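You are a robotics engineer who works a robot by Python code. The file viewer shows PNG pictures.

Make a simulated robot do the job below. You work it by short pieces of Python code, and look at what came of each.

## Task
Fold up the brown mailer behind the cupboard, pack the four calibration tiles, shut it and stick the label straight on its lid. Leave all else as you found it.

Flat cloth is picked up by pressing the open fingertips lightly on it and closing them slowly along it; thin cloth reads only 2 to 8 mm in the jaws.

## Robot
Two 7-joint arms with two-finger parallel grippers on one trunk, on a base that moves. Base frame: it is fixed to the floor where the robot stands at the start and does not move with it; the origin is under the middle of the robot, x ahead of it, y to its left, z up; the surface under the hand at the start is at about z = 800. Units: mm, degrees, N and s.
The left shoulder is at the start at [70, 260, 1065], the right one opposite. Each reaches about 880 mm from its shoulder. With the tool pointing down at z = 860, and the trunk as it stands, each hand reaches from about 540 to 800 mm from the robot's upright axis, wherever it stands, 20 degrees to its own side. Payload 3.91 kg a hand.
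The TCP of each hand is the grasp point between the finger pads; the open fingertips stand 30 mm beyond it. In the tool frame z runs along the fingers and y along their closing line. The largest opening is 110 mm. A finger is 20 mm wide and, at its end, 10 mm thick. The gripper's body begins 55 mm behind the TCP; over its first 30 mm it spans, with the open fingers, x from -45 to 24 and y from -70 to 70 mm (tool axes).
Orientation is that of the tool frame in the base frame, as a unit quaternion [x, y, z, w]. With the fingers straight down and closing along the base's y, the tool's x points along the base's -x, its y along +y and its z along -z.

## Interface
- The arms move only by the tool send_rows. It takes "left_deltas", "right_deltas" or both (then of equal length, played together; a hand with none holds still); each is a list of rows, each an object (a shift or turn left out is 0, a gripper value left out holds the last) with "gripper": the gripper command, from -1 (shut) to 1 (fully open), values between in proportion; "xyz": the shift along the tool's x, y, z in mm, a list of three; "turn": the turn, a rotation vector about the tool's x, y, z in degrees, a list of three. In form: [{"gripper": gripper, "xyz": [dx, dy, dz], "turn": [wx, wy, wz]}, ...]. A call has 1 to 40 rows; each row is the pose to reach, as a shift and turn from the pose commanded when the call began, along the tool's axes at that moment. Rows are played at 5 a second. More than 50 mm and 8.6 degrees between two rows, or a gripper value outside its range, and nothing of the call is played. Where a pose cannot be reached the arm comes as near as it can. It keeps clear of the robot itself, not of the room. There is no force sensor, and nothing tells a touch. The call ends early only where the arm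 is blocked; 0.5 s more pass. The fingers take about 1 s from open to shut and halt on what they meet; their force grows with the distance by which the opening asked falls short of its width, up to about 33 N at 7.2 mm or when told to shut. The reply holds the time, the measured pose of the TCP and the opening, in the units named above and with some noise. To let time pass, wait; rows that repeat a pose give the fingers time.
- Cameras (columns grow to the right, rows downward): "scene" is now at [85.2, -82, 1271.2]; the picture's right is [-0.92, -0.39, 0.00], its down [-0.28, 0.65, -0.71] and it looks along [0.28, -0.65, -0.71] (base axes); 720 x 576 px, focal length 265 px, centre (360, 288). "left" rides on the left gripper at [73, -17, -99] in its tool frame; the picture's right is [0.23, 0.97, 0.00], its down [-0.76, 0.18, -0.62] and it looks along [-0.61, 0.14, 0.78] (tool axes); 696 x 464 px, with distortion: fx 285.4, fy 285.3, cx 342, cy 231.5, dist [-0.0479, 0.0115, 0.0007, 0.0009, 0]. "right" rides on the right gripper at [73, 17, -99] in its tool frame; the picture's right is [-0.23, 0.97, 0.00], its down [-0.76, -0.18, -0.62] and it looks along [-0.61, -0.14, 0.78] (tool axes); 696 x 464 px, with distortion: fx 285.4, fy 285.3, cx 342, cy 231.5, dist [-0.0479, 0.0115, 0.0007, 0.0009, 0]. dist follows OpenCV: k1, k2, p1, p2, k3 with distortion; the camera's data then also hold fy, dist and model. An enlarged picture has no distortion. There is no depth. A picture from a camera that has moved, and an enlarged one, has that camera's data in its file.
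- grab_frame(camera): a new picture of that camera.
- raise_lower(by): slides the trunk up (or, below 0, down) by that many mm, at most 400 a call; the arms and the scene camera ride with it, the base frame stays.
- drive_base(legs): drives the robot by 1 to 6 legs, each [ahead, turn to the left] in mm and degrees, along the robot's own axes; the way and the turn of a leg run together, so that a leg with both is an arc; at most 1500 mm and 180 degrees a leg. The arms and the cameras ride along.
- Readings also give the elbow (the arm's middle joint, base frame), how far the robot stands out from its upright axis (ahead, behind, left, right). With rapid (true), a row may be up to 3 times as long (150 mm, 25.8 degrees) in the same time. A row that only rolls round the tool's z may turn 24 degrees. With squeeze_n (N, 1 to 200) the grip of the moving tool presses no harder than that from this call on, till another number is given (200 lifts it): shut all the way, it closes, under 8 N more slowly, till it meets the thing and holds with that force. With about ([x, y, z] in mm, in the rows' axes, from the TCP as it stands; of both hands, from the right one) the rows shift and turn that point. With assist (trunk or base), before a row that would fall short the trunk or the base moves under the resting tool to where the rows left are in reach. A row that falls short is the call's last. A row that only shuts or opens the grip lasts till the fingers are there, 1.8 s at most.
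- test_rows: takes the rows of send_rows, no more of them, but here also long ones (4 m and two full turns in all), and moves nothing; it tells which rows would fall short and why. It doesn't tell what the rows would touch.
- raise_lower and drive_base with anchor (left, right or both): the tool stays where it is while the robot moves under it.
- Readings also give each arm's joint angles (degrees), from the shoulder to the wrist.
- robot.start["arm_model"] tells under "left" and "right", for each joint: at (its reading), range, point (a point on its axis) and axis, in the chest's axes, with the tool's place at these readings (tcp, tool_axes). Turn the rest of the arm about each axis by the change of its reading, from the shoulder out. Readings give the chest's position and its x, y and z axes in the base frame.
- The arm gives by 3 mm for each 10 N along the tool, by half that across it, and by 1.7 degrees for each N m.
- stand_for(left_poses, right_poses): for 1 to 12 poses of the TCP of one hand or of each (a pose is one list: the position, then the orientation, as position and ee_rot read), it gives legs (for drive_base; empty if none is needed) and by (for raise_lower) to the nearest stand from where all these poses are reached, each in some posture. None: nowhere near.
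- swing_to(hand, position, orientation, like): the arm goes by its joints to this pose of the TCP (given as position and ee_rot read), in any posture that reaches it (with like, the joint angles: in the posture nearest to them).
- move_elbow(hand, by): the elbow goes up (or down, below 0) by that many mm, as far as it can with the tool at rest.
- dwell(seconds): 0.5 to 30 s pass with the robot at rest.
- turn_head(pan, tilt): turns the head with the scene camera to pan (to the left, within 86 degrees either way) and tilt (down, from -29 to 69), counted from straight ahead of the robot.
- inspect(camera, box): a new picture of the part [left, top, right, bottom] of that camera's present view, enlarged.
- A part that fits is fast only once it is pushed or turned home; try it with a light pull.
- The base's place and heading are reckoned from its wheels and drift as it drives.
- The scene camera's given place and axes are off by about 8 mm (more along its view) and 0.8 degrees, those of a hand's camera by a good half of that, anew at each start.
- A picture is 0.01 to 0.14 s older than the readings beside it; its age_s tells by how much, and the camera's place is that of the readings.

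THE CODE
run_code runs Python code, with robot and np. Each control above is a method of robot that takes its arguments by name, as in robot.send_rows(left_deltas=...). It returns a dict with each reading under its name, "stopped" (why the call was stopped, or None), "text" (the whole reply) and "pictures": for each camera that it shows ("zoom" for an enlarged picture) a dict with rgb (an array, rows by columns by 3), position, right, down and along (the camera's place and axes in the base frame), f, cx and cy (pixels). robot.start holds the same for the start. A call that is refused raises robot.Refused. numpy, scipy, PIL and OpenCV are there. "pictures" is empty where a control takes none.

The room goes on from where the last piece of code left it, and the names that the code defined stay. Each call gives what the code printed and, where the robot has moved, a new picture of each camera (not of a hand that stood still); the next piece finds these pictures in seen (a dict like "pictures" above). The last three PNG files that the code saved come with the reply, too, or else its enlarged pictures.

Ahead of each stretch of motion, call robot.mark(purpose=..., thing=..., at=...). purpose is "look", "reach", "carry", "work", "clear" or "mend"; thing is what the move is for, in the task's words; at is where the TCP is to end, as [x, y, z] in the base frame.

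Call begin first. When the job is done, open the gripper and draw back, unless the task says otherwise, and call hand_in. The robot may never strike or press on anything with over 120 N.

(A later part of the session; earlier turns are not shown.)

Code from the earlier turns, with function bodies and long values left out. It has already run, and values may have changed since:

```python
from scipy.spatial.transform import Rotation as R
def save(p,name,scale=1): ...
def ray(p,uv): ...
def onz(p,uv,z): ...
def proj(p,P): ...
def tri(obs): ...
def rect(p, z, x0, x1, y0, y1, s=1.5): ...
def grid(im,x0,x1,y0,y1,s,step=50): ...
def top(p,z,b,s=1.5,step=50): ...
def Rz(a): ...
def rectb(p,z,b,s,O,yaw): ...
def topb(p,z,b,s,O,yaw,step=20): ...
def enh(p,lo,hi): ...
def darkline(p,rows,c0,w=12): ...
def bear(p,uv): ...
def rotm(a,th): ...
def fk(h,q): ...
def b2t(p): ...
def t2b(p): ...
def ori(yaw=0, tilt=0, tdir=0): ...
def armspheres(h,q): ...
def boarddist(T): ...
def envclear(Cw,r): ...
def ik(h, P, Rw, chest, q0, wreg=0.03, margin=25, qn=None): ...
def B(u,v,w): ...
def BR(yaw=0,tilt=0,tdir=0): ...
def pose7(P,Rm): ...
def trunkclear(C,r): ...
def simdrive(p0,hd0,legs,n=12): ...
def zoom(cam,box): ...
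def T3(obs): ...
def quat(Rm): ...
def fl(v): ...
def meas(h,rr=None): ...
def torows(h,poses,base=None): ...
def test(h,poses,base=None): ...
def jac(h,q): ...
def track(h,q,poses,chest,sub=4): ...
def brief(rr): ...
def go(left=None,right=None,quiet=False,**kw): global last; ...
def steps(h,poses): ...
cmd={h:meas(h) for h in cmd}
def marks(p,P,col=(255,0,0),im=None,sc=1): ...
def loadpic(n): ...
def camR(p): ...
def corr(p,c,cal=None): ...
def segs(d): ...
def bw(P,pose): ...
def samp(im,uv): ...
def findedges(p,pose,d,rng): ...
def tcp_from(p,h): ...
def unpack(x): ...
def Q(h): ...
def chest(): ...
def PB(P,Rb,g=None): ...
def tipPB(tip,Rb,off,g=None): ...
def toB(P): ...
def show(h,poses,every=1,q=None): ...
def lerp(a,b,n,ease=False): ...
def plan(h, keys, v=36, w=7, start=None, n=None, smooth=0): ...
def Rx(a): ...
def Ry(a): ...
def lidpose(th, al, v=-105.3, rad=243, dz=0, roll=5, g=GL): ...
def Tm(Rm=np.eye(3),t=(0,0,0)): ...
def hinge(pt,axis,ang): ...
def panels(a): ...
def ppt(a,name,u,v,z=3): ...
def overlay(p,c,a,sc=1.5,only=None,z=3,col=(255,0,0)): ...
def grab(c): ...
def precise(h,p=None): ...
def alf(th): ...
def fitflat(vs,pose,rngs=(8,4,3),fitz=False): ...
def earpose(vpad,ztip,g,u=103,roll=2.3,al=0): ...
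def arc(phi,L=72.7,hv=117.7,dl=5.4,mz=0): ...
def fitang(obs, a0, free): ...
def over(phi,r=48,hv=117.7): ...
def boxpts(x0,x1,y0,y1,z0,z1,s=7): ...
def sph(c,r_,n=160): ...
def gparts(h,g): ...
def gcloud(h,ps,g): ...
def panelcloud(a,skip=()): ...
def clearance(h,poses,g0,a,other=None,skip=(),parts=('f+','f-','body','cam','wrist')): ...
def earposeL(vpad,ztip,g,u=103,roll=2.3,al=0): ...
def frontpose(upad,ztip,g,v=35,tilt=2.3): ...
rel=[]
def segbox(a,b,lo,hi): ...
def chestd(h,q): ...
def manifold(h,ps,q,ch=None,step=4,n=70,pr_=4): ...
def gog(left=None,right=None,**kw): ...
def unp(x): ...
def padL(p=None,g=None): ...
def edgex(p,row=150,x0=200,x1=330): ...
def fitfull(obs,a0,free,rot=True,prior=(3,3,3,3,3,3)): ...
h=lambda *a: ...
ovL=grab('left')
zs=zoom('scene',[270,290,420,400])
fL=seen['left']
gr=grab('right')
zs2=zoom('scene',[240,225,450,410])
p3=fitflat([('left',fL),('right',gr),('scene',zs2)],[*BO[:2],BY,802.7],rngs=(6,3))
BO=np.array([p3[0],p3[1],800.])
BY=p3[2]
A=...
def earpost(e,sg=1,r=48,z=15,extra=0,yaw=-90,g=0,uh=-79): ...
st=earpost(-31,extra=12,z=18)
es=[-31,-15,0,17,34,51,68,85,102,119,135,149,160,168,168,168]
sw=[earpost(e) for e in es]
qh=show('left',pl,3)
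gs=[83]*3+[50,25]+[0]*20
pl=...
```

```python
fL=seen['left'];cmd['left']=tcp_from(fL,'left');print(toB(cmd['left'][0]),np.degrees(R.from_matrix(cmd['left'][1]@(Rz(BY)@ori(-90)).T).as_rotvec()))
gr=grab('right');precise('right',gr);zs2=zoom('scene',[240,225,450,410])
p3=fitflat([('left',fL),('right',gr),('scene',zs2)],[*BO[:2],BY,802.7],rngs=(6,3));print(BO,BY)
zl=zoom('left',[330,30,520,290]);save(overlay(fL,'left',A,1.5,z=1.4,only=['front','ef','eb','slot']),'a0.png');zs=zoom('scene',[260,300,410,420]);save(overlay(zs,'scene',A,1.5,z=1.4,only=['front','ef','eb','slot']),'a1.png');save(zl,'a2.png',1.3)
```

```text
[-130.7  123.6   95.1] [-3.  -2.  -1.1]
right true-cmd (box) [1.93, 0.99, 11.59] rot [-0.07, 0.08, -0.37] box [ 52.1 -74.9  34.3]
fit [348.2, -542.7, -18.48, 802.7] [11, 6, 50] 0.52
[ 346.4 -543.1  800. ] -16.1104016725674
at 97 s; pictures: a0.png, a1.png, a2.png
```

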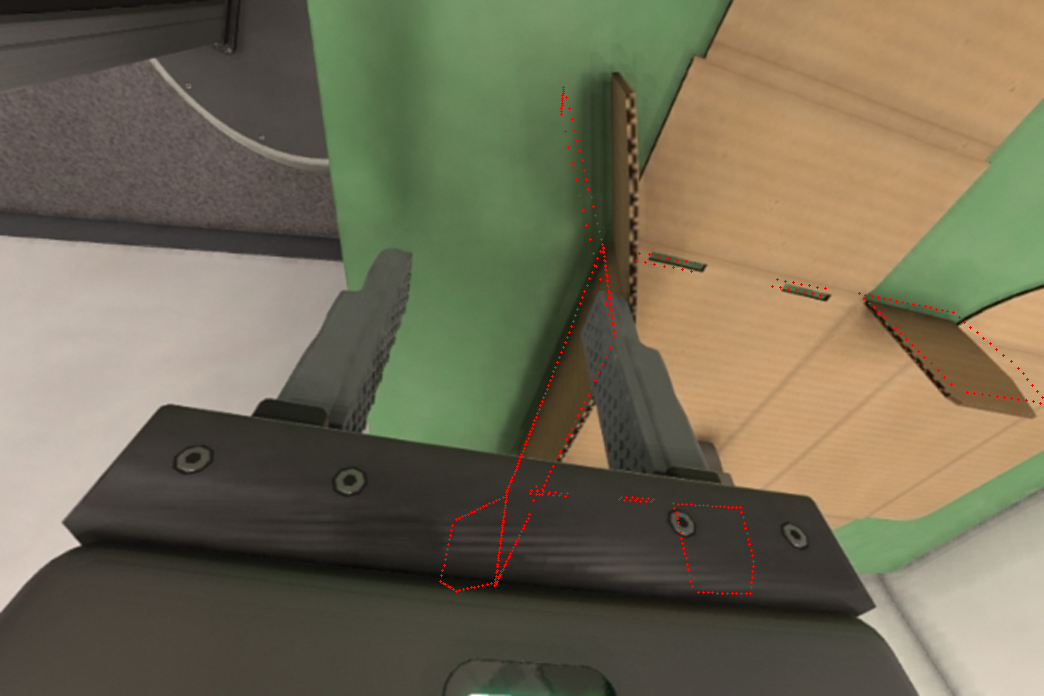

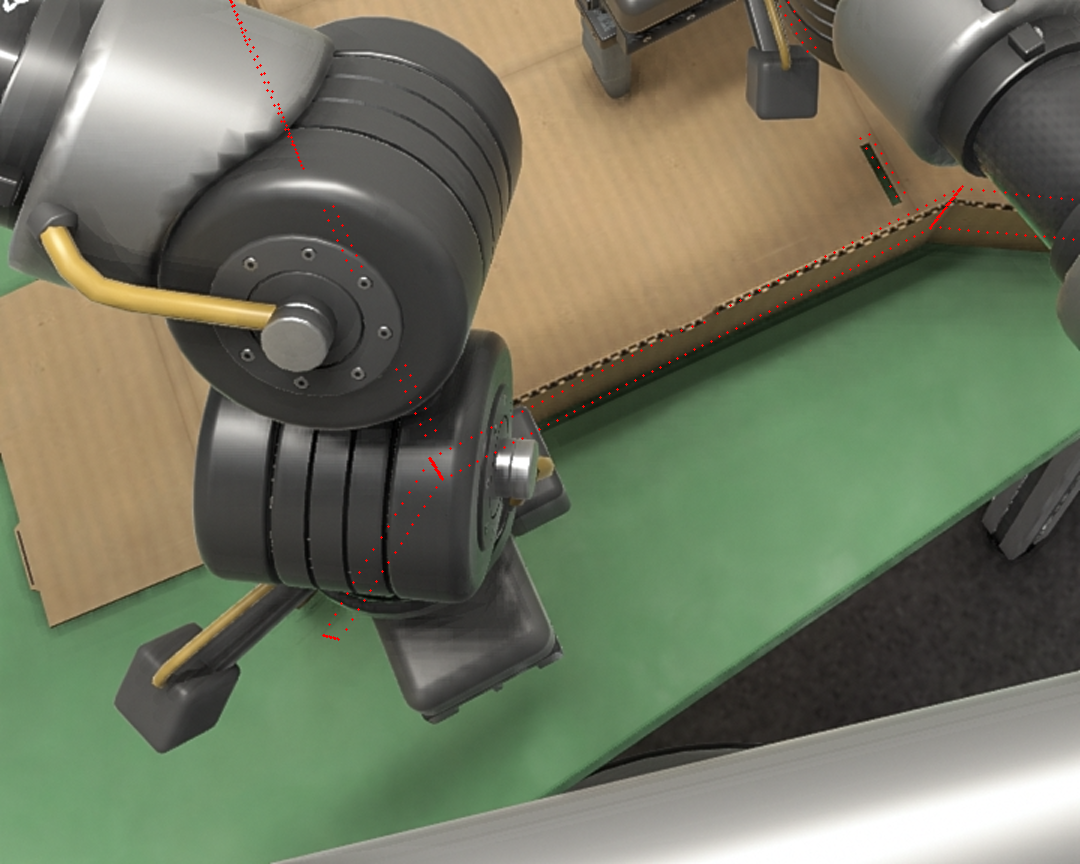

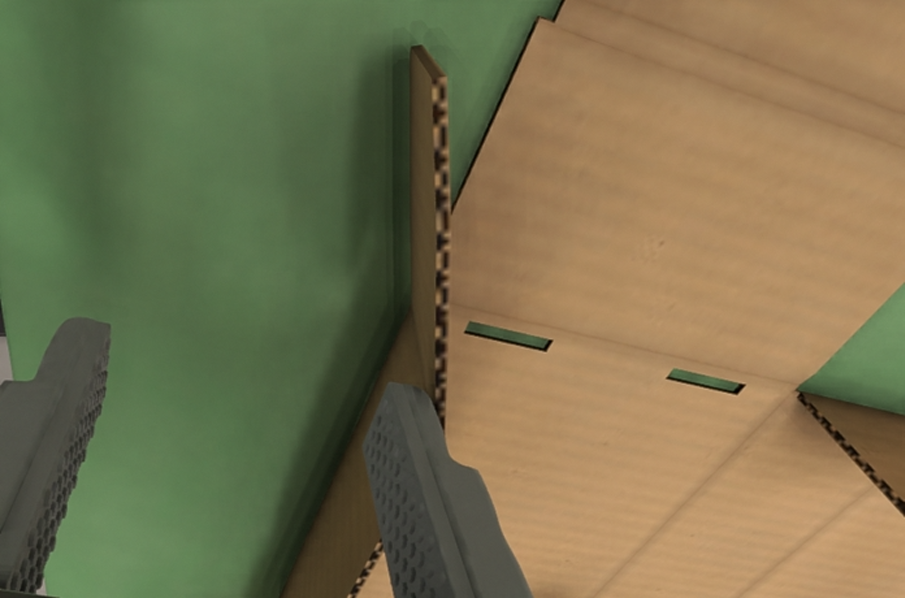

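```python
BO=np.array([p3[0],p3[1],800.]);BY=p3[2]
cR=cmd['right'];pr=[(cR[0]+[0,0,d_],cR[1]) for d_ in(4,9,15,17,17,17)]
tg=PB((-140,128,84),ori(-90),0);pl=[(p[0],p[1],0) for p in lerp(cmd['left'],PB((-146,123,96),ori(-90)),2)]+[PB((-146,123,96),ori(-90),0)]*1+[PB((-144,125,93),ori(-90),0),PB((-142,127,89),ori(-90),0),tg]
robot.mark(purpose='mend',thing='brown mailer left front ear',at=fl(tg[0]))
r=gog(left=pl,right=pr,squeeze_n=200)
gr=grab('right');Pr,Rr_=precise('right',gr);fL=grab('left');precise('left',fL);zs2=zoom('scene',[240,225,450,410])
p3=fitflat([('left',fL),('right',gr),('scene',zs2)],[*BO[:2],BY,802.7],rngs=(8,5,3));BO=np.array([p3[0],p3[1],800.]);BY=p3[2]
save(overlay(fL,'left',A,1.5,z=1.4,only=['front','ef','eb','slot']),'a0.png')
```

```text
left: P[ 256.8 -376.   884. ] box[-139.5  129.1   84. ] err[0.5 1.1 0. ] rot[ 0.1 -0.1  0.1] open 0.0 q[62, 2, -121, 106, -67, -35, 118] elbowT[ 506. -185. 1229.]
right: P[ 375.8 -628.2  850.7] box[ 53.3 -72.3  50.7] err[ 1.6  2.3 10.9] rot[ 0.1 -0.3 -0.6] open 90.5 q[17, -5, -19, 73, -10, -85, 13] elbowT[ 169. -553. 1070.]
t 99.0 chest [-6.2, -281.0, 1420.2] base [-7.7, -281.0, -31.7] stopped None
["left joints allow a turn about the tool's z of: [300.0, -60.0]", "right joints allow a turn about the tool's z of: [60.0, -320.0]"]
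right true-cmd (box) [2.06, 1.08, 11.05] rot [-0.04, -0.04, -0.55] box [ 53.7 -73.6  50.8]
left true-cmd (box) [1.89, -0.93, -0.6] rot [0.06, 0.08, 0.17] box [-138.1  127.1   83.4]
fit [348.03, -542.5, -18.68, 802.7] [15, 15, 83] 0.42
at 99 s; pictures: scene, right, left, a0.png
```

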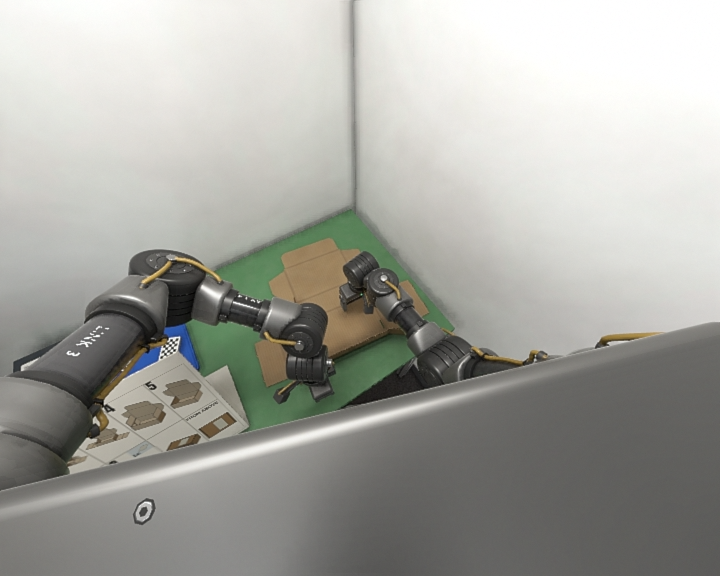

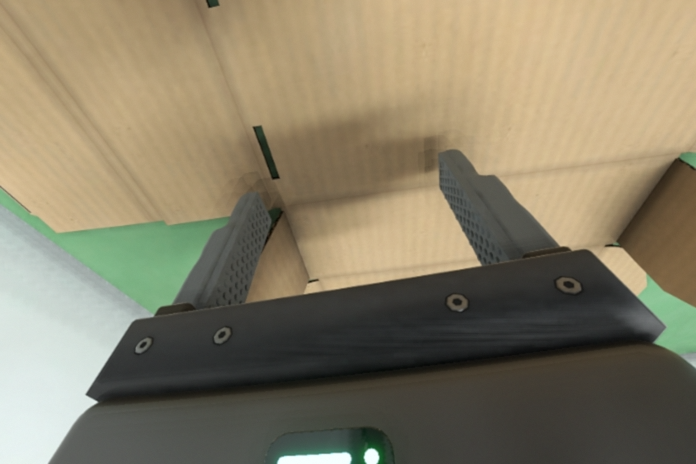

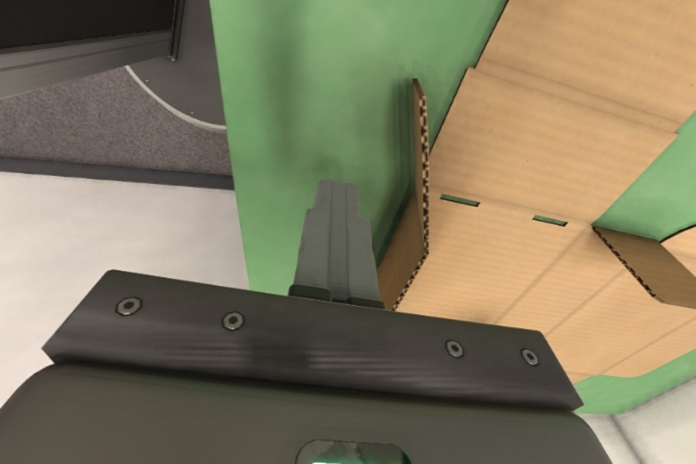

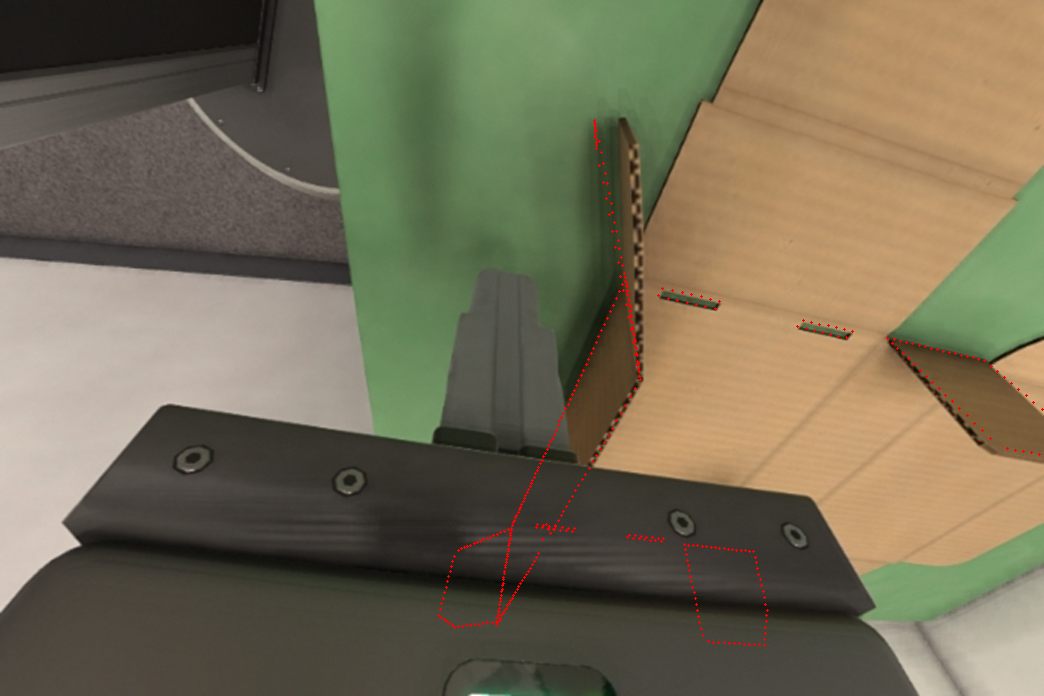

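```python
cmd['right']=(Pr,Rr_);A['efL']=-21;A['ebL']=95
def sync(*hs):
    for h_ in hs or('left','right'): cmd[h_]=tcp_from(grab(h_),h_)
_go=go
def go(left=None,right=None,**kw):
    try: rr=_go(left,right,**kw)
    except RuntimeError: sync();raise
    if 'out of reach' in rr['text']: brief(rr);sync();raise RuntimeError('fell short')
    return rr
holdR=PB((2,-56,33-11),ori(0),90);hR1=PB((2,-56,42),ori(0),90)
pr=plan('right',[hR1],n=3)+lerp(hR1,holdR,3)
pl=plan('left',[PB((-133,140,64),ori(-90),0),earpost(-21,extra=9,z=17)],n=6)
robot.mark(purpose='reach',thing='brown mailer base',at=fl(holdR[0]))
es=[-21,-5,12,29,46,63,80,97,114,131,146,158,165,165,165];sw=[earpost(e) for e in es]
clearance('left',sw,0,[{**A,'efL':e} for e in es],(holdR,90),skip=('base','efL'))
print(robot.test_rows(left_deltas=torows('left',pl+sw),right_deltas=torows('right',pr+[pr[-1]]*len(sw)))['text'])
r=gog(left=pl,right=pr,quiet=True);precise('right')
robot.mark(purpose='work',thing='brown mailer left front ear',at=fl(sw[-1][0]))
r=gog(left=sw)
ovL=grab('left');precise('left',ovL);precise('right')
rel=[earpost(e) for e in(152,133,112,90,70)]+[PB((-28,192,52),ori(-84),0)]
robot.mark(purpose='clear',thing='brown mailer left front ear',at=fl(rel[-1][0]))
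r=gog(left=rel)
save(ovL,'a1.png');zs=zoom('scene',[260,290,410,410]);save(zs,'a0.png',1.5)
```

```text
left {'f+': (14, 'outL', 8), 'hand': (29, 'body', 12), 'f-': (14, 'front', 14), 'body': (24, 'front', 6), 'table': (100, 'body', 0), 'cam': (68, 'front', 14), 'wrist': (73, 'front', 14)}
every row is in reach
right true-cmd (box) [-0.89, -0.48, 11.61] rot [-0.11, -0.22, 0.11] box [  1.1 -56.5  33.6]
left: P[ 321.5 -454.9  844.6] box[-53.2  74.5  44.6] err[ 0.2 -0.4 -0.4] rot[ 0.  -0.2  0.3] open 0.0 q[62, -1, -119, 80, -58, -23, 96] elbowT[ 497. -204. 1234.]
right: P[ 332.1 -595.7  832.4] box[  1.9 -55.5  32.4] err[-0.1  0.5 10.4] rot[-0.1 -0.2 -0.1] open 90.4 q[12, -5, -22, 76, -7, -89, 17] elbowT[ 136. -542. 1057.]
t 105.1 chest [-10.5, -279.8, 1420.7] base [-7.7, -281.0, -31.7] stopped None
["left joints allow a turn about the tool's z of: [280.0, -100.0]"]
left true-cmd (box) [0.33, -0.9, -0.34] rot [-0.03, -0.1, 0.38] box [-53.1  74.   44.7]
right true-cmd (box) [-0.85, -0.38, 11.61] rot [-0.11, -0.21, 0.09] box [  1.1 -56.4  33.6]
left: P[ 382.6 -354.6  852.7] box[-27.4 189.1  52.7] err[ 0.6 -2.9  0.7] rot[ 0.2 -0.3 -0.1] open 0.0 q[65, 16, -122, 95, -53, -27, 96] elbowT[ 540.  -98. 1250.]
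right: P[ 332.1 -595.7  832.4] box[  1.9 -55.5  32.4] err[-0.1  0.5 10.4] rot[-0.1 -0.2  0. ] open 90.4 q[12, -5, -22, 76, -7, -89, 17] elbowT[ 137. -542. 1059.]
t 106.9 chest [-10.3, -280.1, 1420.8] base [-7.7, -281.0, -31.7] stopped None
["left joints allow a turn about the tool's z of: [280.0, -90.0]"]
at 107 s; pictures: scene, right, left, a1.png, a0.png
```

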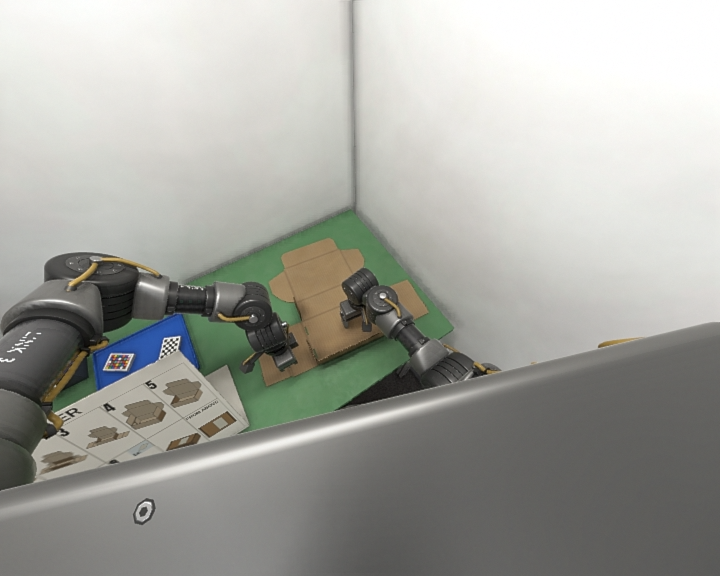

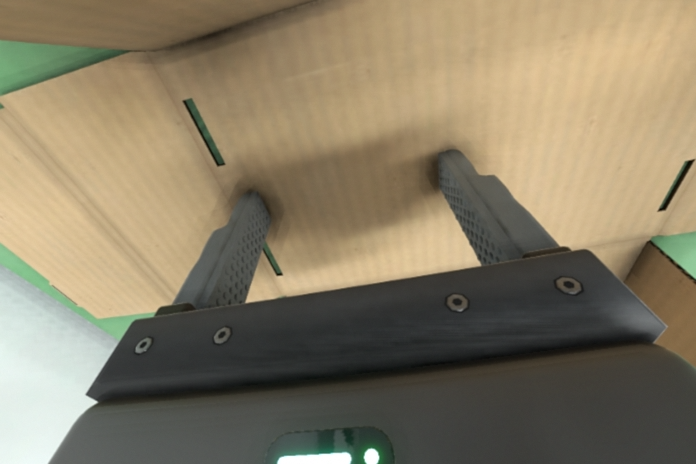

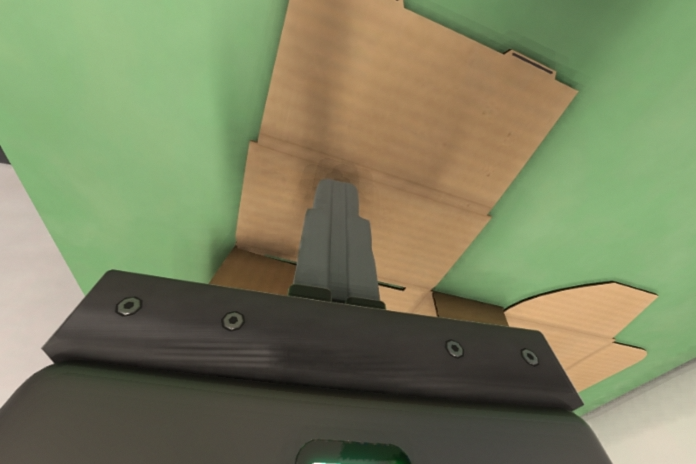

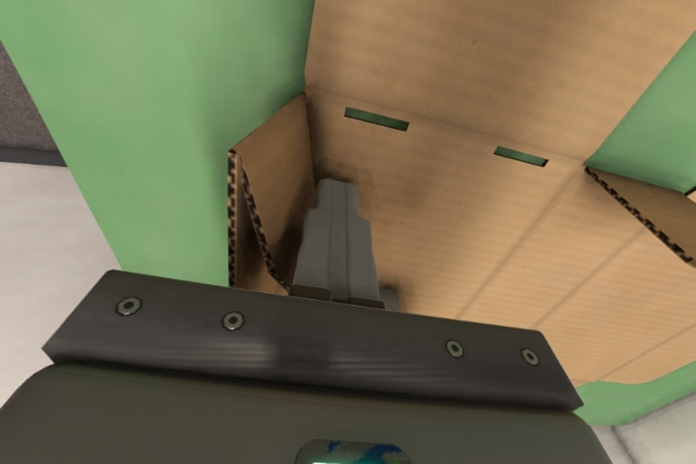

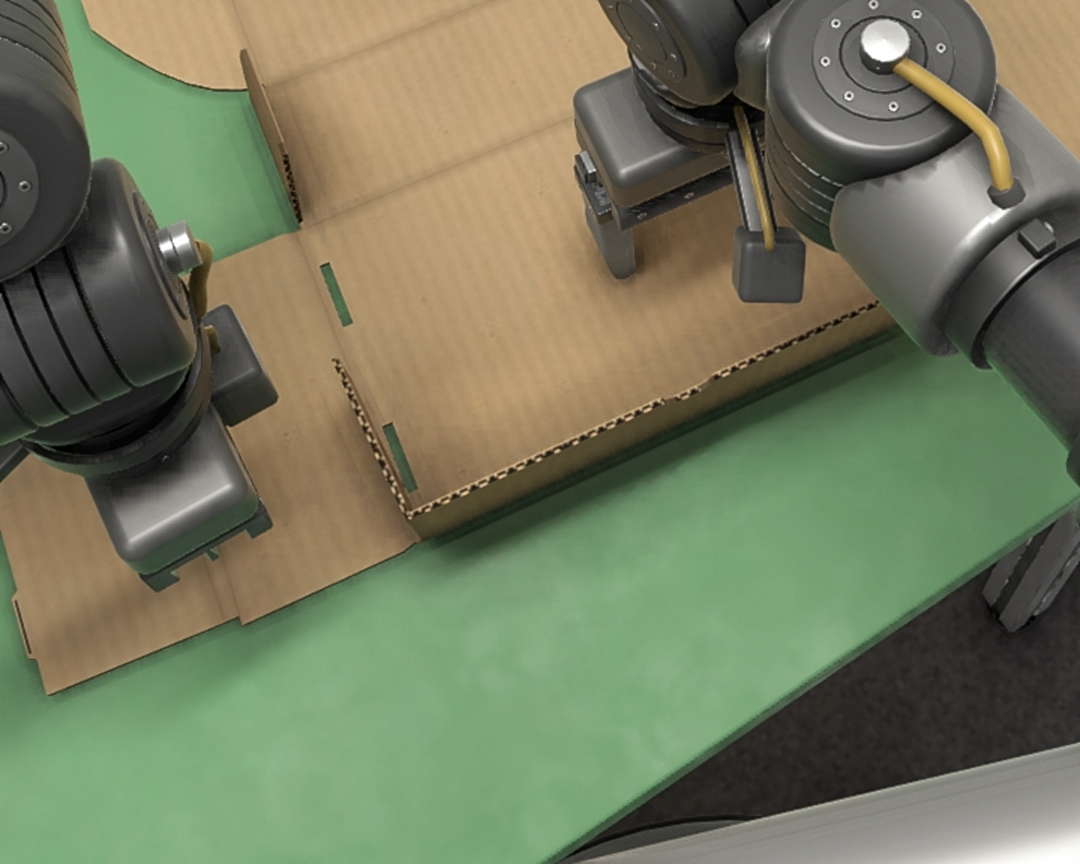

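```python
A=fitang([('scene',zs,'front',-151.7,118,1.4,h(410,515)),('scene',zs,'efL',-134,190,1.4,h(336,360)),('scene',zs,'ebL',134,190,1.4,h(243,50)),('scene',zs,'ebL',84,190,1.4,h(284,152))],{**A,'efL':90},['front','efL','ebL'])
def sidepose(vpad,ztip,g,u=4,roll=2.3,al=0,sg=1):
    return tipPB((u,sg*vpad,ztip),Rx(-sg*roll)@ori(0,al,0),(0,sg*g/2,30),g)
hv=sidepose(284,20,94)
pl=plan('left',[PB((-14,215,62),ori(-42),94),hv],v=30,w=7.9)
show('left',pl,4);clearance('left',pl,94,A,(cmd['right'],90))
robot.mark(purpose='reach',thing='brown mailer left side wall',at=fl(hv[0]))
r=gog(left=pl,squeeze_n=200)
fL=grab('left');precise('left',fL);zs2=zoom('scene',[240,225,450,410])
p3=fitflat([('left',fL),('right',grab('right')),('scene',zs2)],[*BO[:2],BY,802.7],rngs=(5,3));print(BO,BY)
save(overlay(fL,'left',A,1.5,z=2.7),'a0.png')
```

```text
{'front': 81.0, 'efL': 87.0, 'ebL': 95.7} res [-2.5  2.  -0.8 -1.7 -0.2 -1.6 -2.8 -6.8]
l 3 [-18. 209.  59.] [63, 21, -116, 96, -56, -28, 122] e 0.0 clr [452, 262, 374, 58, 107] trunk 115
l 7 [ -6. 226.  57.] [60, 26, -110, 95, -57, -29, 146] e 0.0 clr [456, 268, 342, 57, 105] trunk 122
l 10 [  4. 238.  52.] [57, 29, -106, 94, -57, -30, 162] e 0.0 clr [467, 275, 318, 43, 98] trunk 127
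left {'f+': (20, 'inL', 10), 'hand': (141, 'wrist', 0), 'f-': (22, 'outL', 0), 'body': (50, 'efL', 4), 'table': (104, 'body', 10), 'cam': (103, 'efL', 10), 'wrist': (98, 'efL', 0)}
left: P[ 427.2 -318.7  853.3] box[  3.3 237.4  53.3] err[-0.7 -0.9  1.4] rot[ 0.2 -0.1  0.2] open 94.4 q[57, 29, -105, 94, -57, -30, 163] elbowT[ 523.  -10. 1224.]
right: P[ 332.1 -595.7  832.4] box[  1.9 -55.5  32.4] err[-0.1  0.5 10.4] rot[-0.1 -0.2  0. ] open 90.4 q[12, -5, -22, 76, -7, -89, 17] elbowT[ 137. -542. 1059.]
t 109.6 chest [-9.8, -280.3, 1421.0] base [-7.7, -281.0, -31.7] stopped None
["left joints allow a turn about the tool's z of: [350.0, -10.0]"]
left true-cmd (box) [-0.74, 0.77, -0.44] rot [0.3, -0.28, 0.22] box [  3.3 239.   51.4]
fit [348.06, -542.52, -18.65, 802.7] [21, 26, 93] 0.84
[ 348.  -542.5  800. ] -18.682770571835167
at 110 s; pictures: scene, left, a0.png
```

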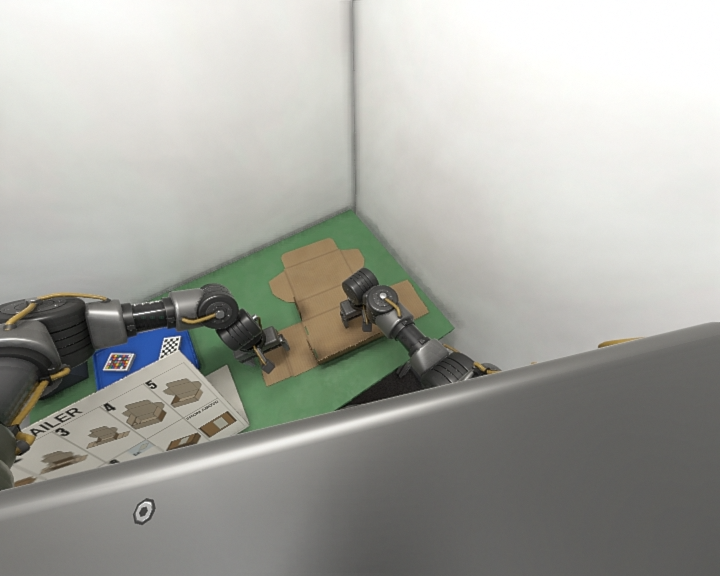

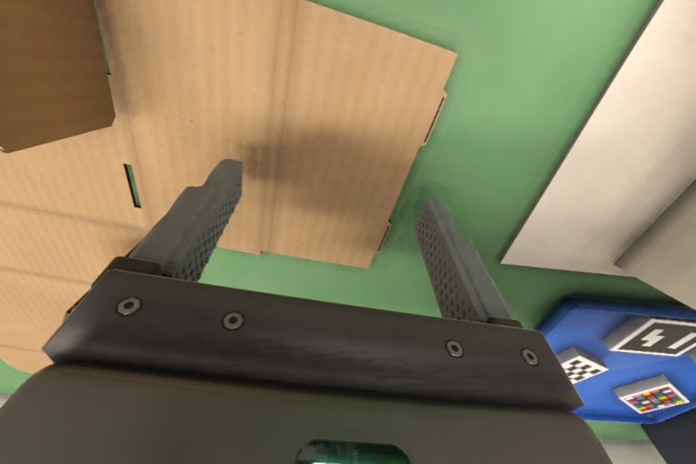

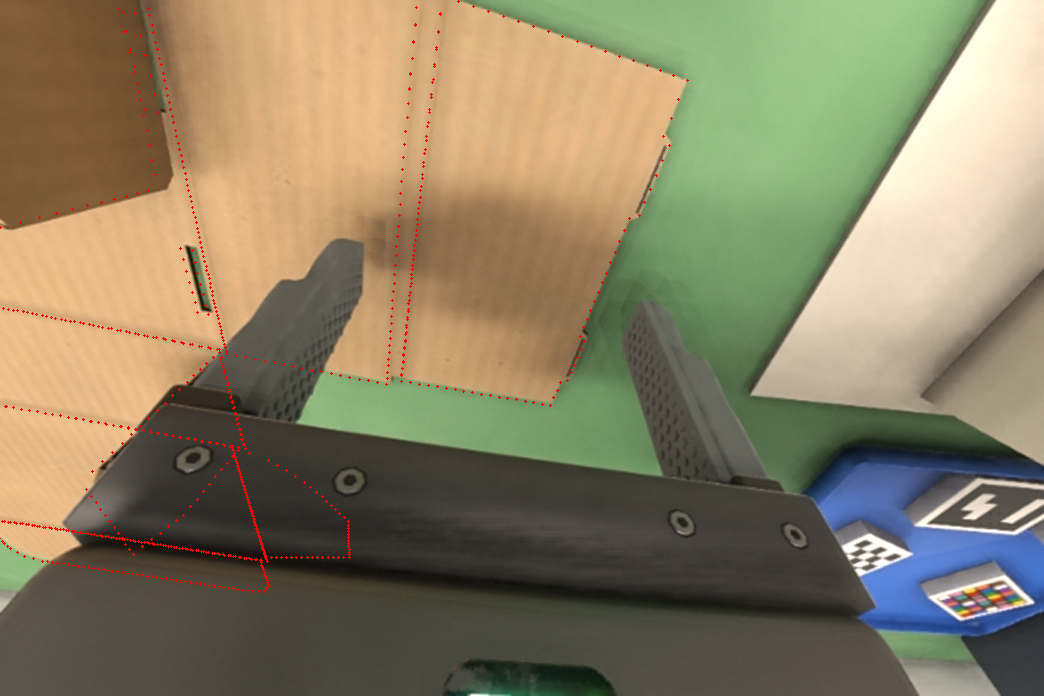

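```python
b=sidepose(281,-2,94);c=sidepose(270,-2.6,94)
pl=lerp(hv,sidepose(282,6,94),1)+[b]+lerp(b,c,3)
for ph,dl,mz in[(0.8,5.8,1),(2,5.8,1),(4,5.8,1),(7,5.8,1.2),(11,5.6,1.5)]:
    v,z_=arc(ph,L=154.7,hv=121,dl=dl,mz=mz);pl.append(sidepose(v,z_,94))
p2=[]
for ph,dl,mz,g in[(16,5.6,1.8,94),(22,5.6,2.2,94),(29,5.6,2.6,90),(37,5.6,3,80),(45,5.6,4,68),(53,5.5,5,56),(61,5,7,46),(69,4,10,40),(77,3,14,36),(85,2,18,34)]:
    v,z_=arc(ph,L=154.7,hv=121,dl=dl,mz=mz);p2.append(sidepose(v,z_,g,roll=2.3+max(0,ph-30)/6))
p2+=[sidepose(117,134,34,roll=12),sidepose(104,131,34,roll=12)]
show('left',pl+p2,4);print(test('left',pl+p2));clearance('left',p2,94,A,(cmd['right'],90))
robot.mark(purpose='work',thing='brown mailer left side wall',at=fl(p2[-1][0]))
r=gog(left=pl,quiet=True);fL=grab('left');precise('left',fL);precise('right');print(r['left_opening'])
def iscard(p,c,Pb):
    u,v=proj(corr(p,c),B(*Pb))[0];px=np.asarray(p['rgb']).astype(float)[int(v)-1:int(v)+2,int(u)-1:int(u)+2].mean((0,1));return px[0]>px[1]*1.1
ok=iscard(fL,'left',ppt({'outL':11},'inL',-20,271));print('on pad',ok);save(overlay(fL,'left',{**A,'outL':11},1.2,z=2.7,only=['outL','inL']),'a0.png')
assert ok
r=gog(left=p2);fL=grab('left');precise('left',fL);precise('right')
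zs=zoom('scene',[250,280,400,400]);save(overlay(zs,'scene',{**A,'outL':90,'rimL':8,'inL':8},1.4,z=1.4,only=['outL','inL','ef','front']),'a1.png')
```

```text
l 3 [  4. 228.  29.] [55, 26, -106, 89, -54, -29, 160] e 0.0 clr [456, 282, 331, 30, 76] trunk 119
l 7 [  4. 224.  42.] [56, 26, -105, 91, -56, -30, 162] e 0.0 clr [452, 278, 333, 40, 88] trunk 120
l 11 [  4. 214.  88.] [60, 27, -103, 98, -64, -30, 170] e 0.0 clr [442, 265, 337, 77, 134] trunk 125
l 15 [  4. 185. 152.] [55, 28, -82, 105, -80, -31, 172] e 4.3 clr [422, 277, 323, 73, 190] trunk 124
l 19 [  4. 123. 170.] [54, 22, -78, 103, -80, -31, 172] e 4.7 clr [369, 280, 361, 63, 203] trunk 111
l 21 [  4.  94. 164.] [54, 18, -78, 98, -80, -33, 172] e 3.2 clr [339, 285, 390, 56, 198] trunk 100
left hand would fall short: row 16, 17, 18, 19, 20, 21, 22 (row 16: joint 5, 7 at its end (1 is at the shoulder); short by 18.0 mm and 1.0 degrees; another posture of the arm reaches the last pose; with assist the robot looks for a place from which the rows are in reach)
left {'f+': (39, 'inL', 0), 'hand': (47, 'body', 11), 'f-': (32, 'efL', 2), 'body': (68, 'efL', 0), 'table': (125, 'body', 0), 'cam': (104, 'efL', 0), 'wrist': (134, 'efL', 0)}
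left true-cmd (box) [0.24, 2.98, -1.11] rot [0.76, 0.06, 0.03] box [  4.2 224.8  58.8]
right true-cmd (box) [-0.7, -0.39, 11.65] rot [-0.12, -0.25, 0.07] box [  1.3 -56.4  33.7]
95.5
on pad True
Traceback (most recent call last):
  File "code77", line 17, in <module>
    r=gog(left=p2);fL=grab('left');precise('left',fL);precise('right')
  File "code56", line 8, in gog
    if 'every row is in reach' not in t: raise RuntimeError('NOT MOVED: '+t)
                                         ^^^^^^^^^^^^^^^^^^^^^^^^^^^^^^^^^^^
RuntimeError: NOT MOVED: left hand would fall short: row 6, 7, 8, 9, 10, 11, 12 (row 6: joint 5, 7 at its end (1 is at the shoulder); short by 18.0 mm and 1.0 degrees; another posture of the arm reaches the last pose; with assist the robot looks for a place from which the rows are in reach)
at 112 s; pictures: scene, left, a0.png
```

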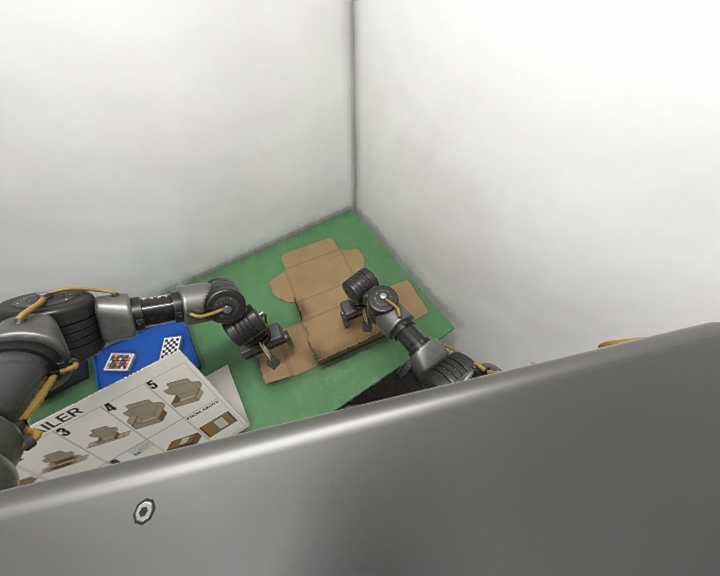

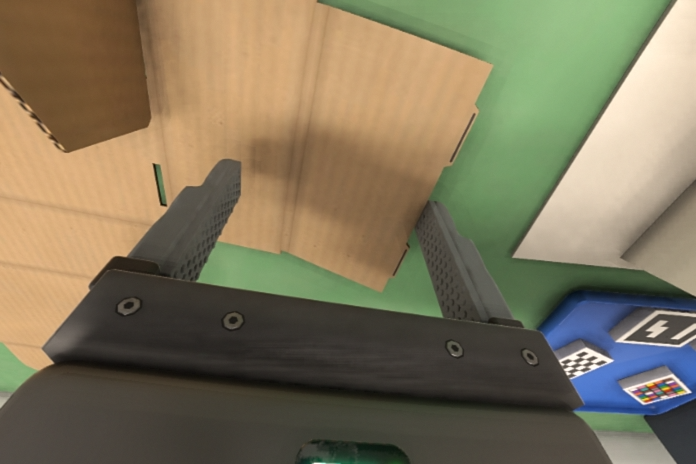

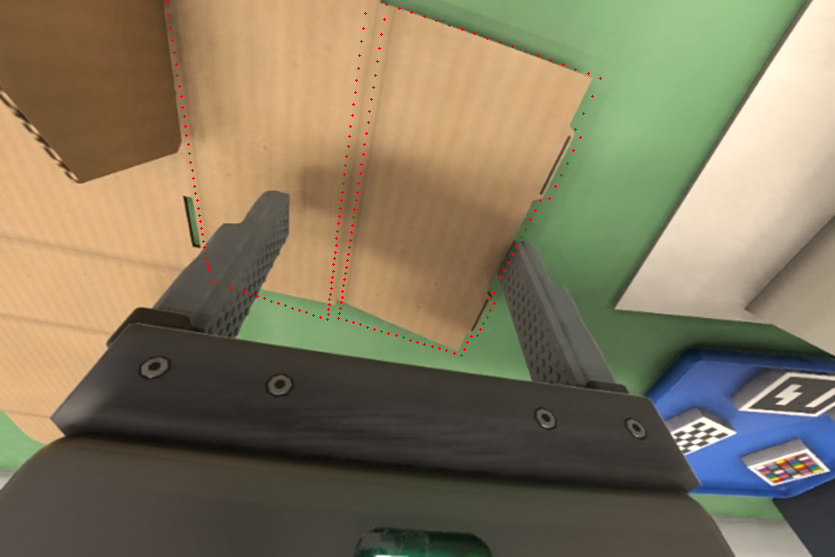

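```python
print(Q('left'))
def sidepose2(vpad,ztip,g,u=4,roll=2.3,al=0,sg=1,yaw=0):
    return tipPB((u,sg*vpad,ztip),Rx(-sg*roll)@ori(0,al,0)@Rz(-yaw),(0,sg*g/2,30),g)
def mk(kr,ky,ka=0):
    p2=[]
    for ph,dl,mz,g in[(16,5.6,1.8,94),(22,5.6,2.2,94),(29,5.6,2.6,90),(37,5.6,3,80),(45,5.6,4,68),(53,5.5,5,56),(61,5,7,46),(69,4,9,40),(77,3,12,36),(85,2,15,34)]:
        v,z_=arc(ph,L=154.7,hv=121,dl=dl,mz=mz);f=min(1,(ph-11)/50);p2.append(sidepose2(v,z_,g,roll=2.3+kr*f,yaw=-ky*f,al=ka*f))
    return p2+[sidepose2(117,136,34,roll=2.3+kr,yaw=-ky,al=ka),sidepose2(103,131,34,roll=2.3+kr,yaw=-ky,al=ka)]
for kr,ky,ka in[(20,0,0),(30,0,0),(25,8,0),(20,0,-10),(20,0,10)]:
    p2=mk(kr,ky,ka);tr=track('left',Q('left'),p2,chest());print(kr,ky,ka,test('left',p2)[:90],'J5',min(t[0][4] for t in tr).round(),'J7',max(t[0][6] for t in tr).round(),'board',min(t[2][3] for t in tr).round(),tr[-1][0].round())
```

```text
[  57.9   26.4 -104.7   93.7  -60.   -29.7  165.5]
20 0 0 every row is in reach J5 -59.0 J7 170.0 board 59.0 [ 63.  25. -96. 105. -54. -27. 170.]
30 0 0 every row is in reach J5 -58.0 J7 164.0 board 31.0 [ 58.  32. -94. 108. -41. -25. 158.]
25 8 0 every row is in reach J5 -58.0 J7 164.0 board 48.0 [ 61.  29. -96. 107. -47. -26. 157.]
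20 0 -10 every row is in reach J5 -59.0 J7 166.0 board 62.0 [ 64.  24. -95.  98. -56. -12. 166.]
20 0 10 every row is in reach J5 -59.0 J7 172.0 board 58.0 [ 56.  25. -90. 110. -58. -44. 171.]
at 112 s; pictures: scene
```

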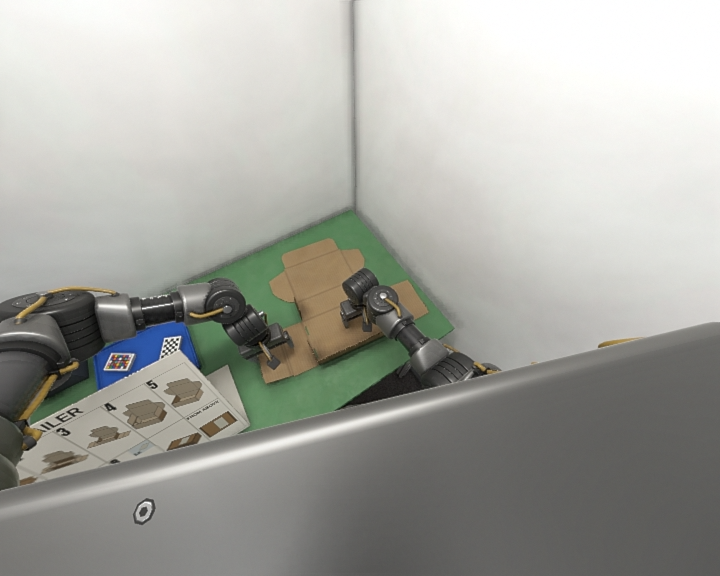

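```python
p2=mk(22,0,0);clearance('left',p2,94,A,(cmd['right'],90))
r=gog(left=p2);fL=grab('left');precise('left',fL);precise('right')
zs=zoom('scene',[250,280,400,400]);save(overlay(zs,'scene',{**A,'outL':90,'rimL':8,'inL':8},1.4,z=1.4,only=['outL','inL','ef','front']),'a1.png')
save(overlay(fL,'left',{**A,'outL':90,'rimL':8,'inL':8},1.4,z=1.4,only=['outL','inL','ef','front']),'a0.png')
```

```text
left {'f+': (39, 'inL', 0), 'hand': (61, 'f-', 11), 'f-': (35, 'efL', 1), 'body': (73, 'efL', 0), 'table': (124, 'body', 0), 'cam': (109, 'efL', 0), 'wrist': (139, 'efL', 0)}
left: P[ 385.4 -450.7  966.3] box[  6.   98.9 166.3] err[ 2.  -0.9  1. ] rot[0.1 0.1 0.2] open 34.3 q[62, 26, -95, 106, -52, -26, 168] elbowT[ 546.  -34. 1248.]
right: P[ 332.3 -595.7  832.4] box[  2.1 -55.4  32.4] err[ 0.1  0.6 10.4] rot[-0.1 -0.2 -0.1] open 90.4 q[12, -5, -22, 76, -7, -89, 17] elbowT[ 134. -540. 1060.]
t 115.1 chest [-10.1, -278.8, 1420.8] base [-7.7, -281.0, -31.7] stopped None
["left joints allow a turn about the tool's z of: [360.0, -10.0]"]
left true-cmd (box) [0.83, -2.16, 0.65] rot [0.08, 0.04, 0.31] box [  4.8  97.7 166. ]
right true-cmd (box) [-0.63, -0.43, 11.61] rot [-0.12, -0.21, 0.09] box [  1.4 -56.4  33.6]
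at 115 s; pictures: scene, left, a1.png, a0.png
```

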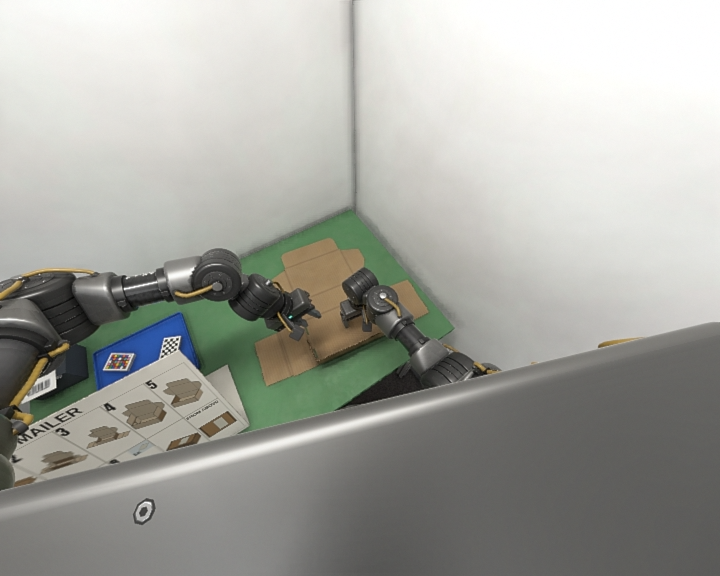

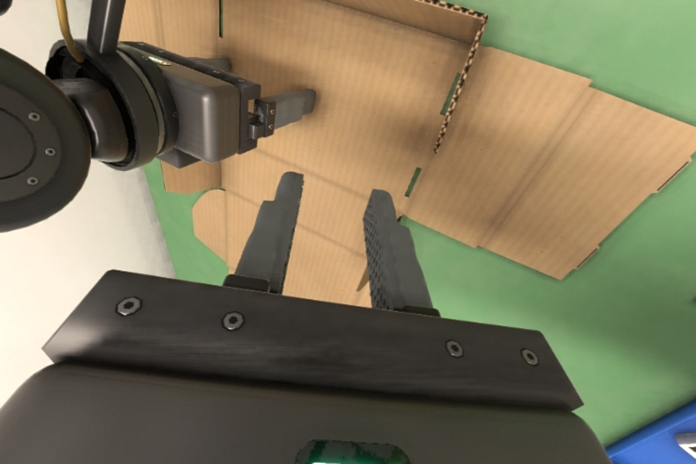

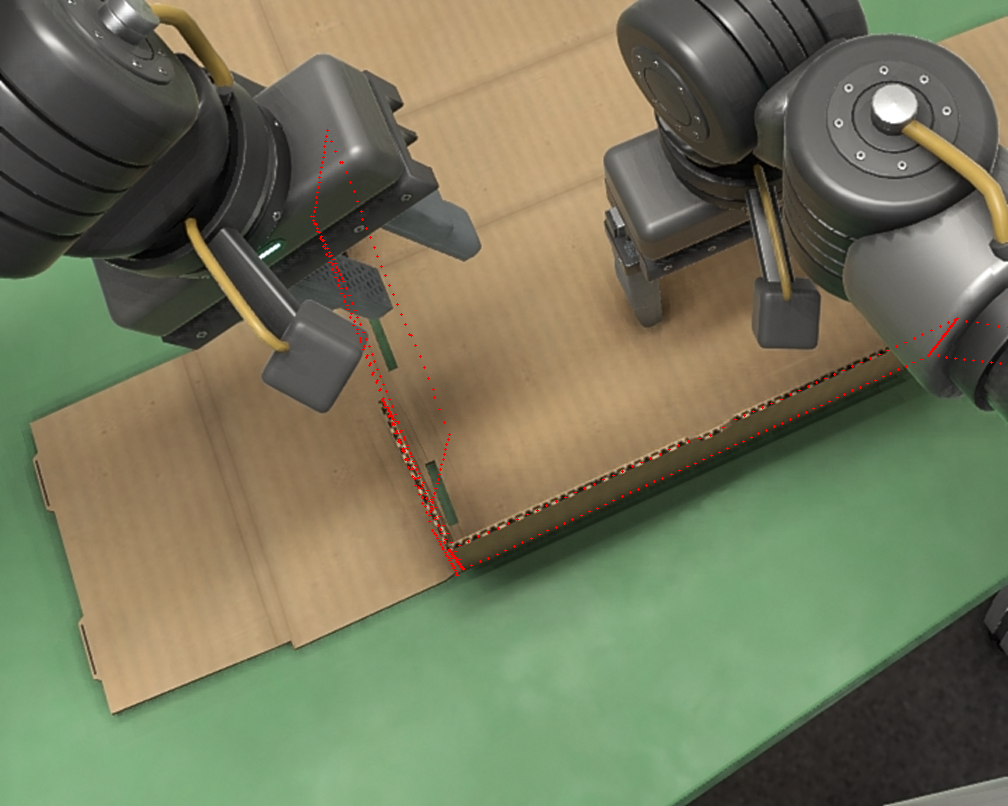

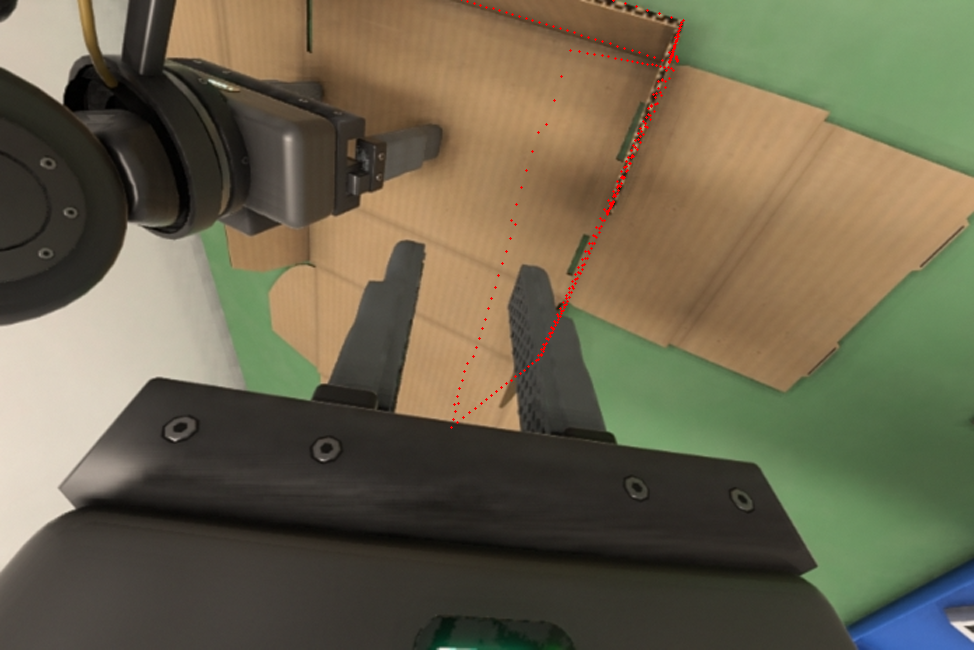

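```python
zl=zoom('left',[440,30,696,300]);save(zl,'a2.png',1.3)
zs2=zoom('scene',[240,225,450,410])
p3=fitflat([('right',grab('right')),('scene',zs2)],[*BO[:2],BY,802.7],rngs=(3,2.5));print(BO,BY)
k=1.4
ob=[('scene',zs,'inL',71,275.7,2.7,np.array((31,423))/k),('scene',zs,'inL',-71,275.7,2.7,np.array((110,713))/k),('scene',zs,'outL',-78,196.3,2.7,np.array((294,648))/k),('left',fL,'inL',71,275.7,2.7,np.array((561,280))),('left',fL,'outL',-78,196.3,2.7,np.array((592,79))),('left',fL,'outL',78,196.3,2.7,np.array((476,248)))]
A=fitang(ob,{**A,'outL':2,'rimL':5,'inL':5},['outL','inL'])
print(ppt(A,'inL',0,275.7,0),ppt(A,'outL',0,196.3,0))
```

```text
fit [348.55, -542.68, -18.78, 802.7] [20, 98] 0.65
[ 348.  -542.5  800. ] -18.682770571835167
{'outL': 1.2, 'inL': -5.9} res [-1.4 -0.4  0.6  0.5  0.4 -0.2 -1.  -0.4  0.3 -0.4 -1.3 -0.2]
[  0.  275.7   2.7] [  0.  196.3   1.6]
at 115 s; pictures: a2.png
```

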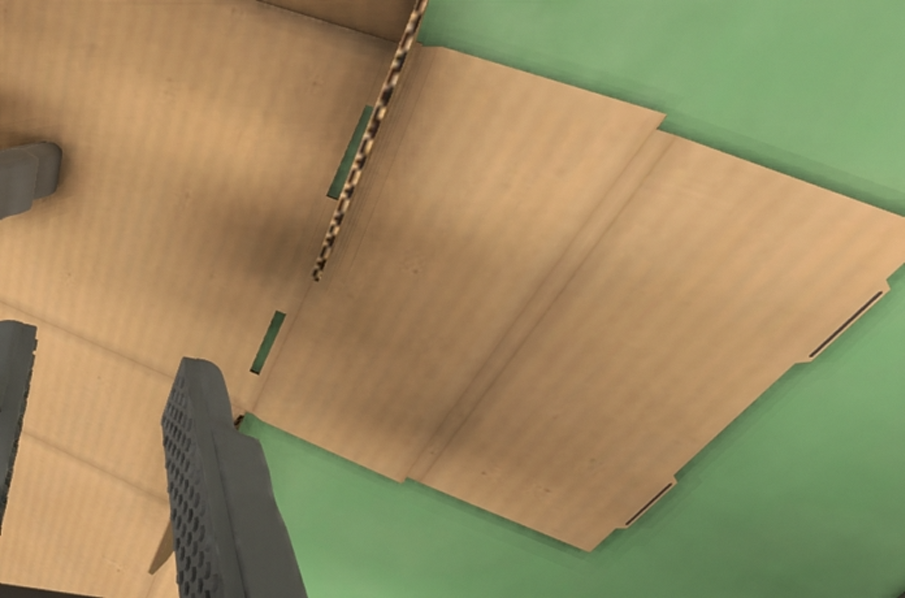

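```python
BO=np.array([p3[0],p3[1],800.]);BY=p3[2];A.update(outL=1,rimL=0,inL=0)
hv=sidepose(283,12,94);b=sidepose(281,-1.8,94);c=sidepose(271,-2.2,94)
pa=plan('left',[sidepose2(215,105,94,roll=14),sidepose(278,40,94,roll=4),hv],v=38,smooth=1)+[sidepose(282,3,94),b]
p1=lerp(b,c,2)+[c]
for ph,dl,mz,g,ro in[(4,4.8,3,94,2.3),(9,4.8,3,94,2.3),(15,4.8,3.2,88,3),(22,4.6,3.5,76,5),(30,4.4,4,62,8),(39,4,4.5,48,11),(48,3.5,5,36,14),(57,3,6,28,17),(65,2,8,26,19),(70,1,12,26,20)]:
    v,z_=arc(ph,L=76.1,hv=199.6,dl=dl,mz=mz);p1.append(sidepose(v,z_,g,roll=ro))
show('left',pa+p1,5);clearance('left',pa,94,A,(cmd['right'],90));print(test('left',pa+p1))
robot.mark(purpose='mend',thing='brown mailer left side wall',at=fl(p1[-1][0]))
r=gog(left=pa+p1);fL=grab('left');precise('left',fL)
save(overlay(fL,'left',{**A,'outL':5,'rimL':32,'inL':32},1.4,z=1.4,only=['outL','inL','rimL']),'a0.png')
```

```text
l 4 [  4. 227.  75.] [59, 30, -104, 98, -58, -29, 165] e 0.0 clr [459, 270, 315, 58, 119] trunk 130
l 9 [  4. 225.  30.] [55, 26, -106, 89, -54, -29, 160] e 0.0 clr [454, 282, 334, 32, 76] trunk 118
l 14 [  4. 231.  58.] [57, 30, -104, 95, -55, -29, 161] e 0.0 clr [463, 276, 311, 45, 102] trunk 129
l 19 [  4. 229.  94.] [56, 40, -101, 104, -42, -25, 151] e 0.0 clr [483, 285, 244, 10, 124] trunk 151
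l 20 [  4. 224.  93.] [56, 40, -101, 104, -41, -24, 151] e 0.1 clr [480, 286, 245, 11, 122] trunk 150
left {'f+': (5, 'inL', 7), 'hand': (66, 'f-', 0), 'f-': (0, 'outL', 7), 'body': (56, 'efL', 7), 'table': (83, 'body', 7), 'cam': (88, 'efL', 7), 'wrist': (115, 'efL', 7)}
every row is in reach
left: P[ 425.1 -333.4  894. ] box[  5.1 222.8  94. ] err[ 1.1 -1.3  0.9] rot[0.5 0.2 0.1] open 25.6 q[56, 40, -102, 104, -41, -24, 151] elbowT[ 519.   61. 1243.]
right: P[ 333.7 -596.5  833.7] box[  3.3 -55.7  33.7] err[ 1.7  0.3 11.7] rot[ 0.1 -0.5  0.2] open 90.0 q[12, -5, -22, 76, -7, -89, 16] elbowT[ 134. -540. 1060.]
t 120.1 chest [-9.8, -279.0, 1420.7] base [-7.7, -281.0, -31.7] stopped None
["left joints allow a turn about the tool's z of: [340.0, -20.0]"]
left true-cmd (box) [0.73, -1.22, -0.62] rot [0.48, -0.0, 0.05] box [  4.7 222.9  92.5]
at 120 s; pictures: scene, left, a0.png
```

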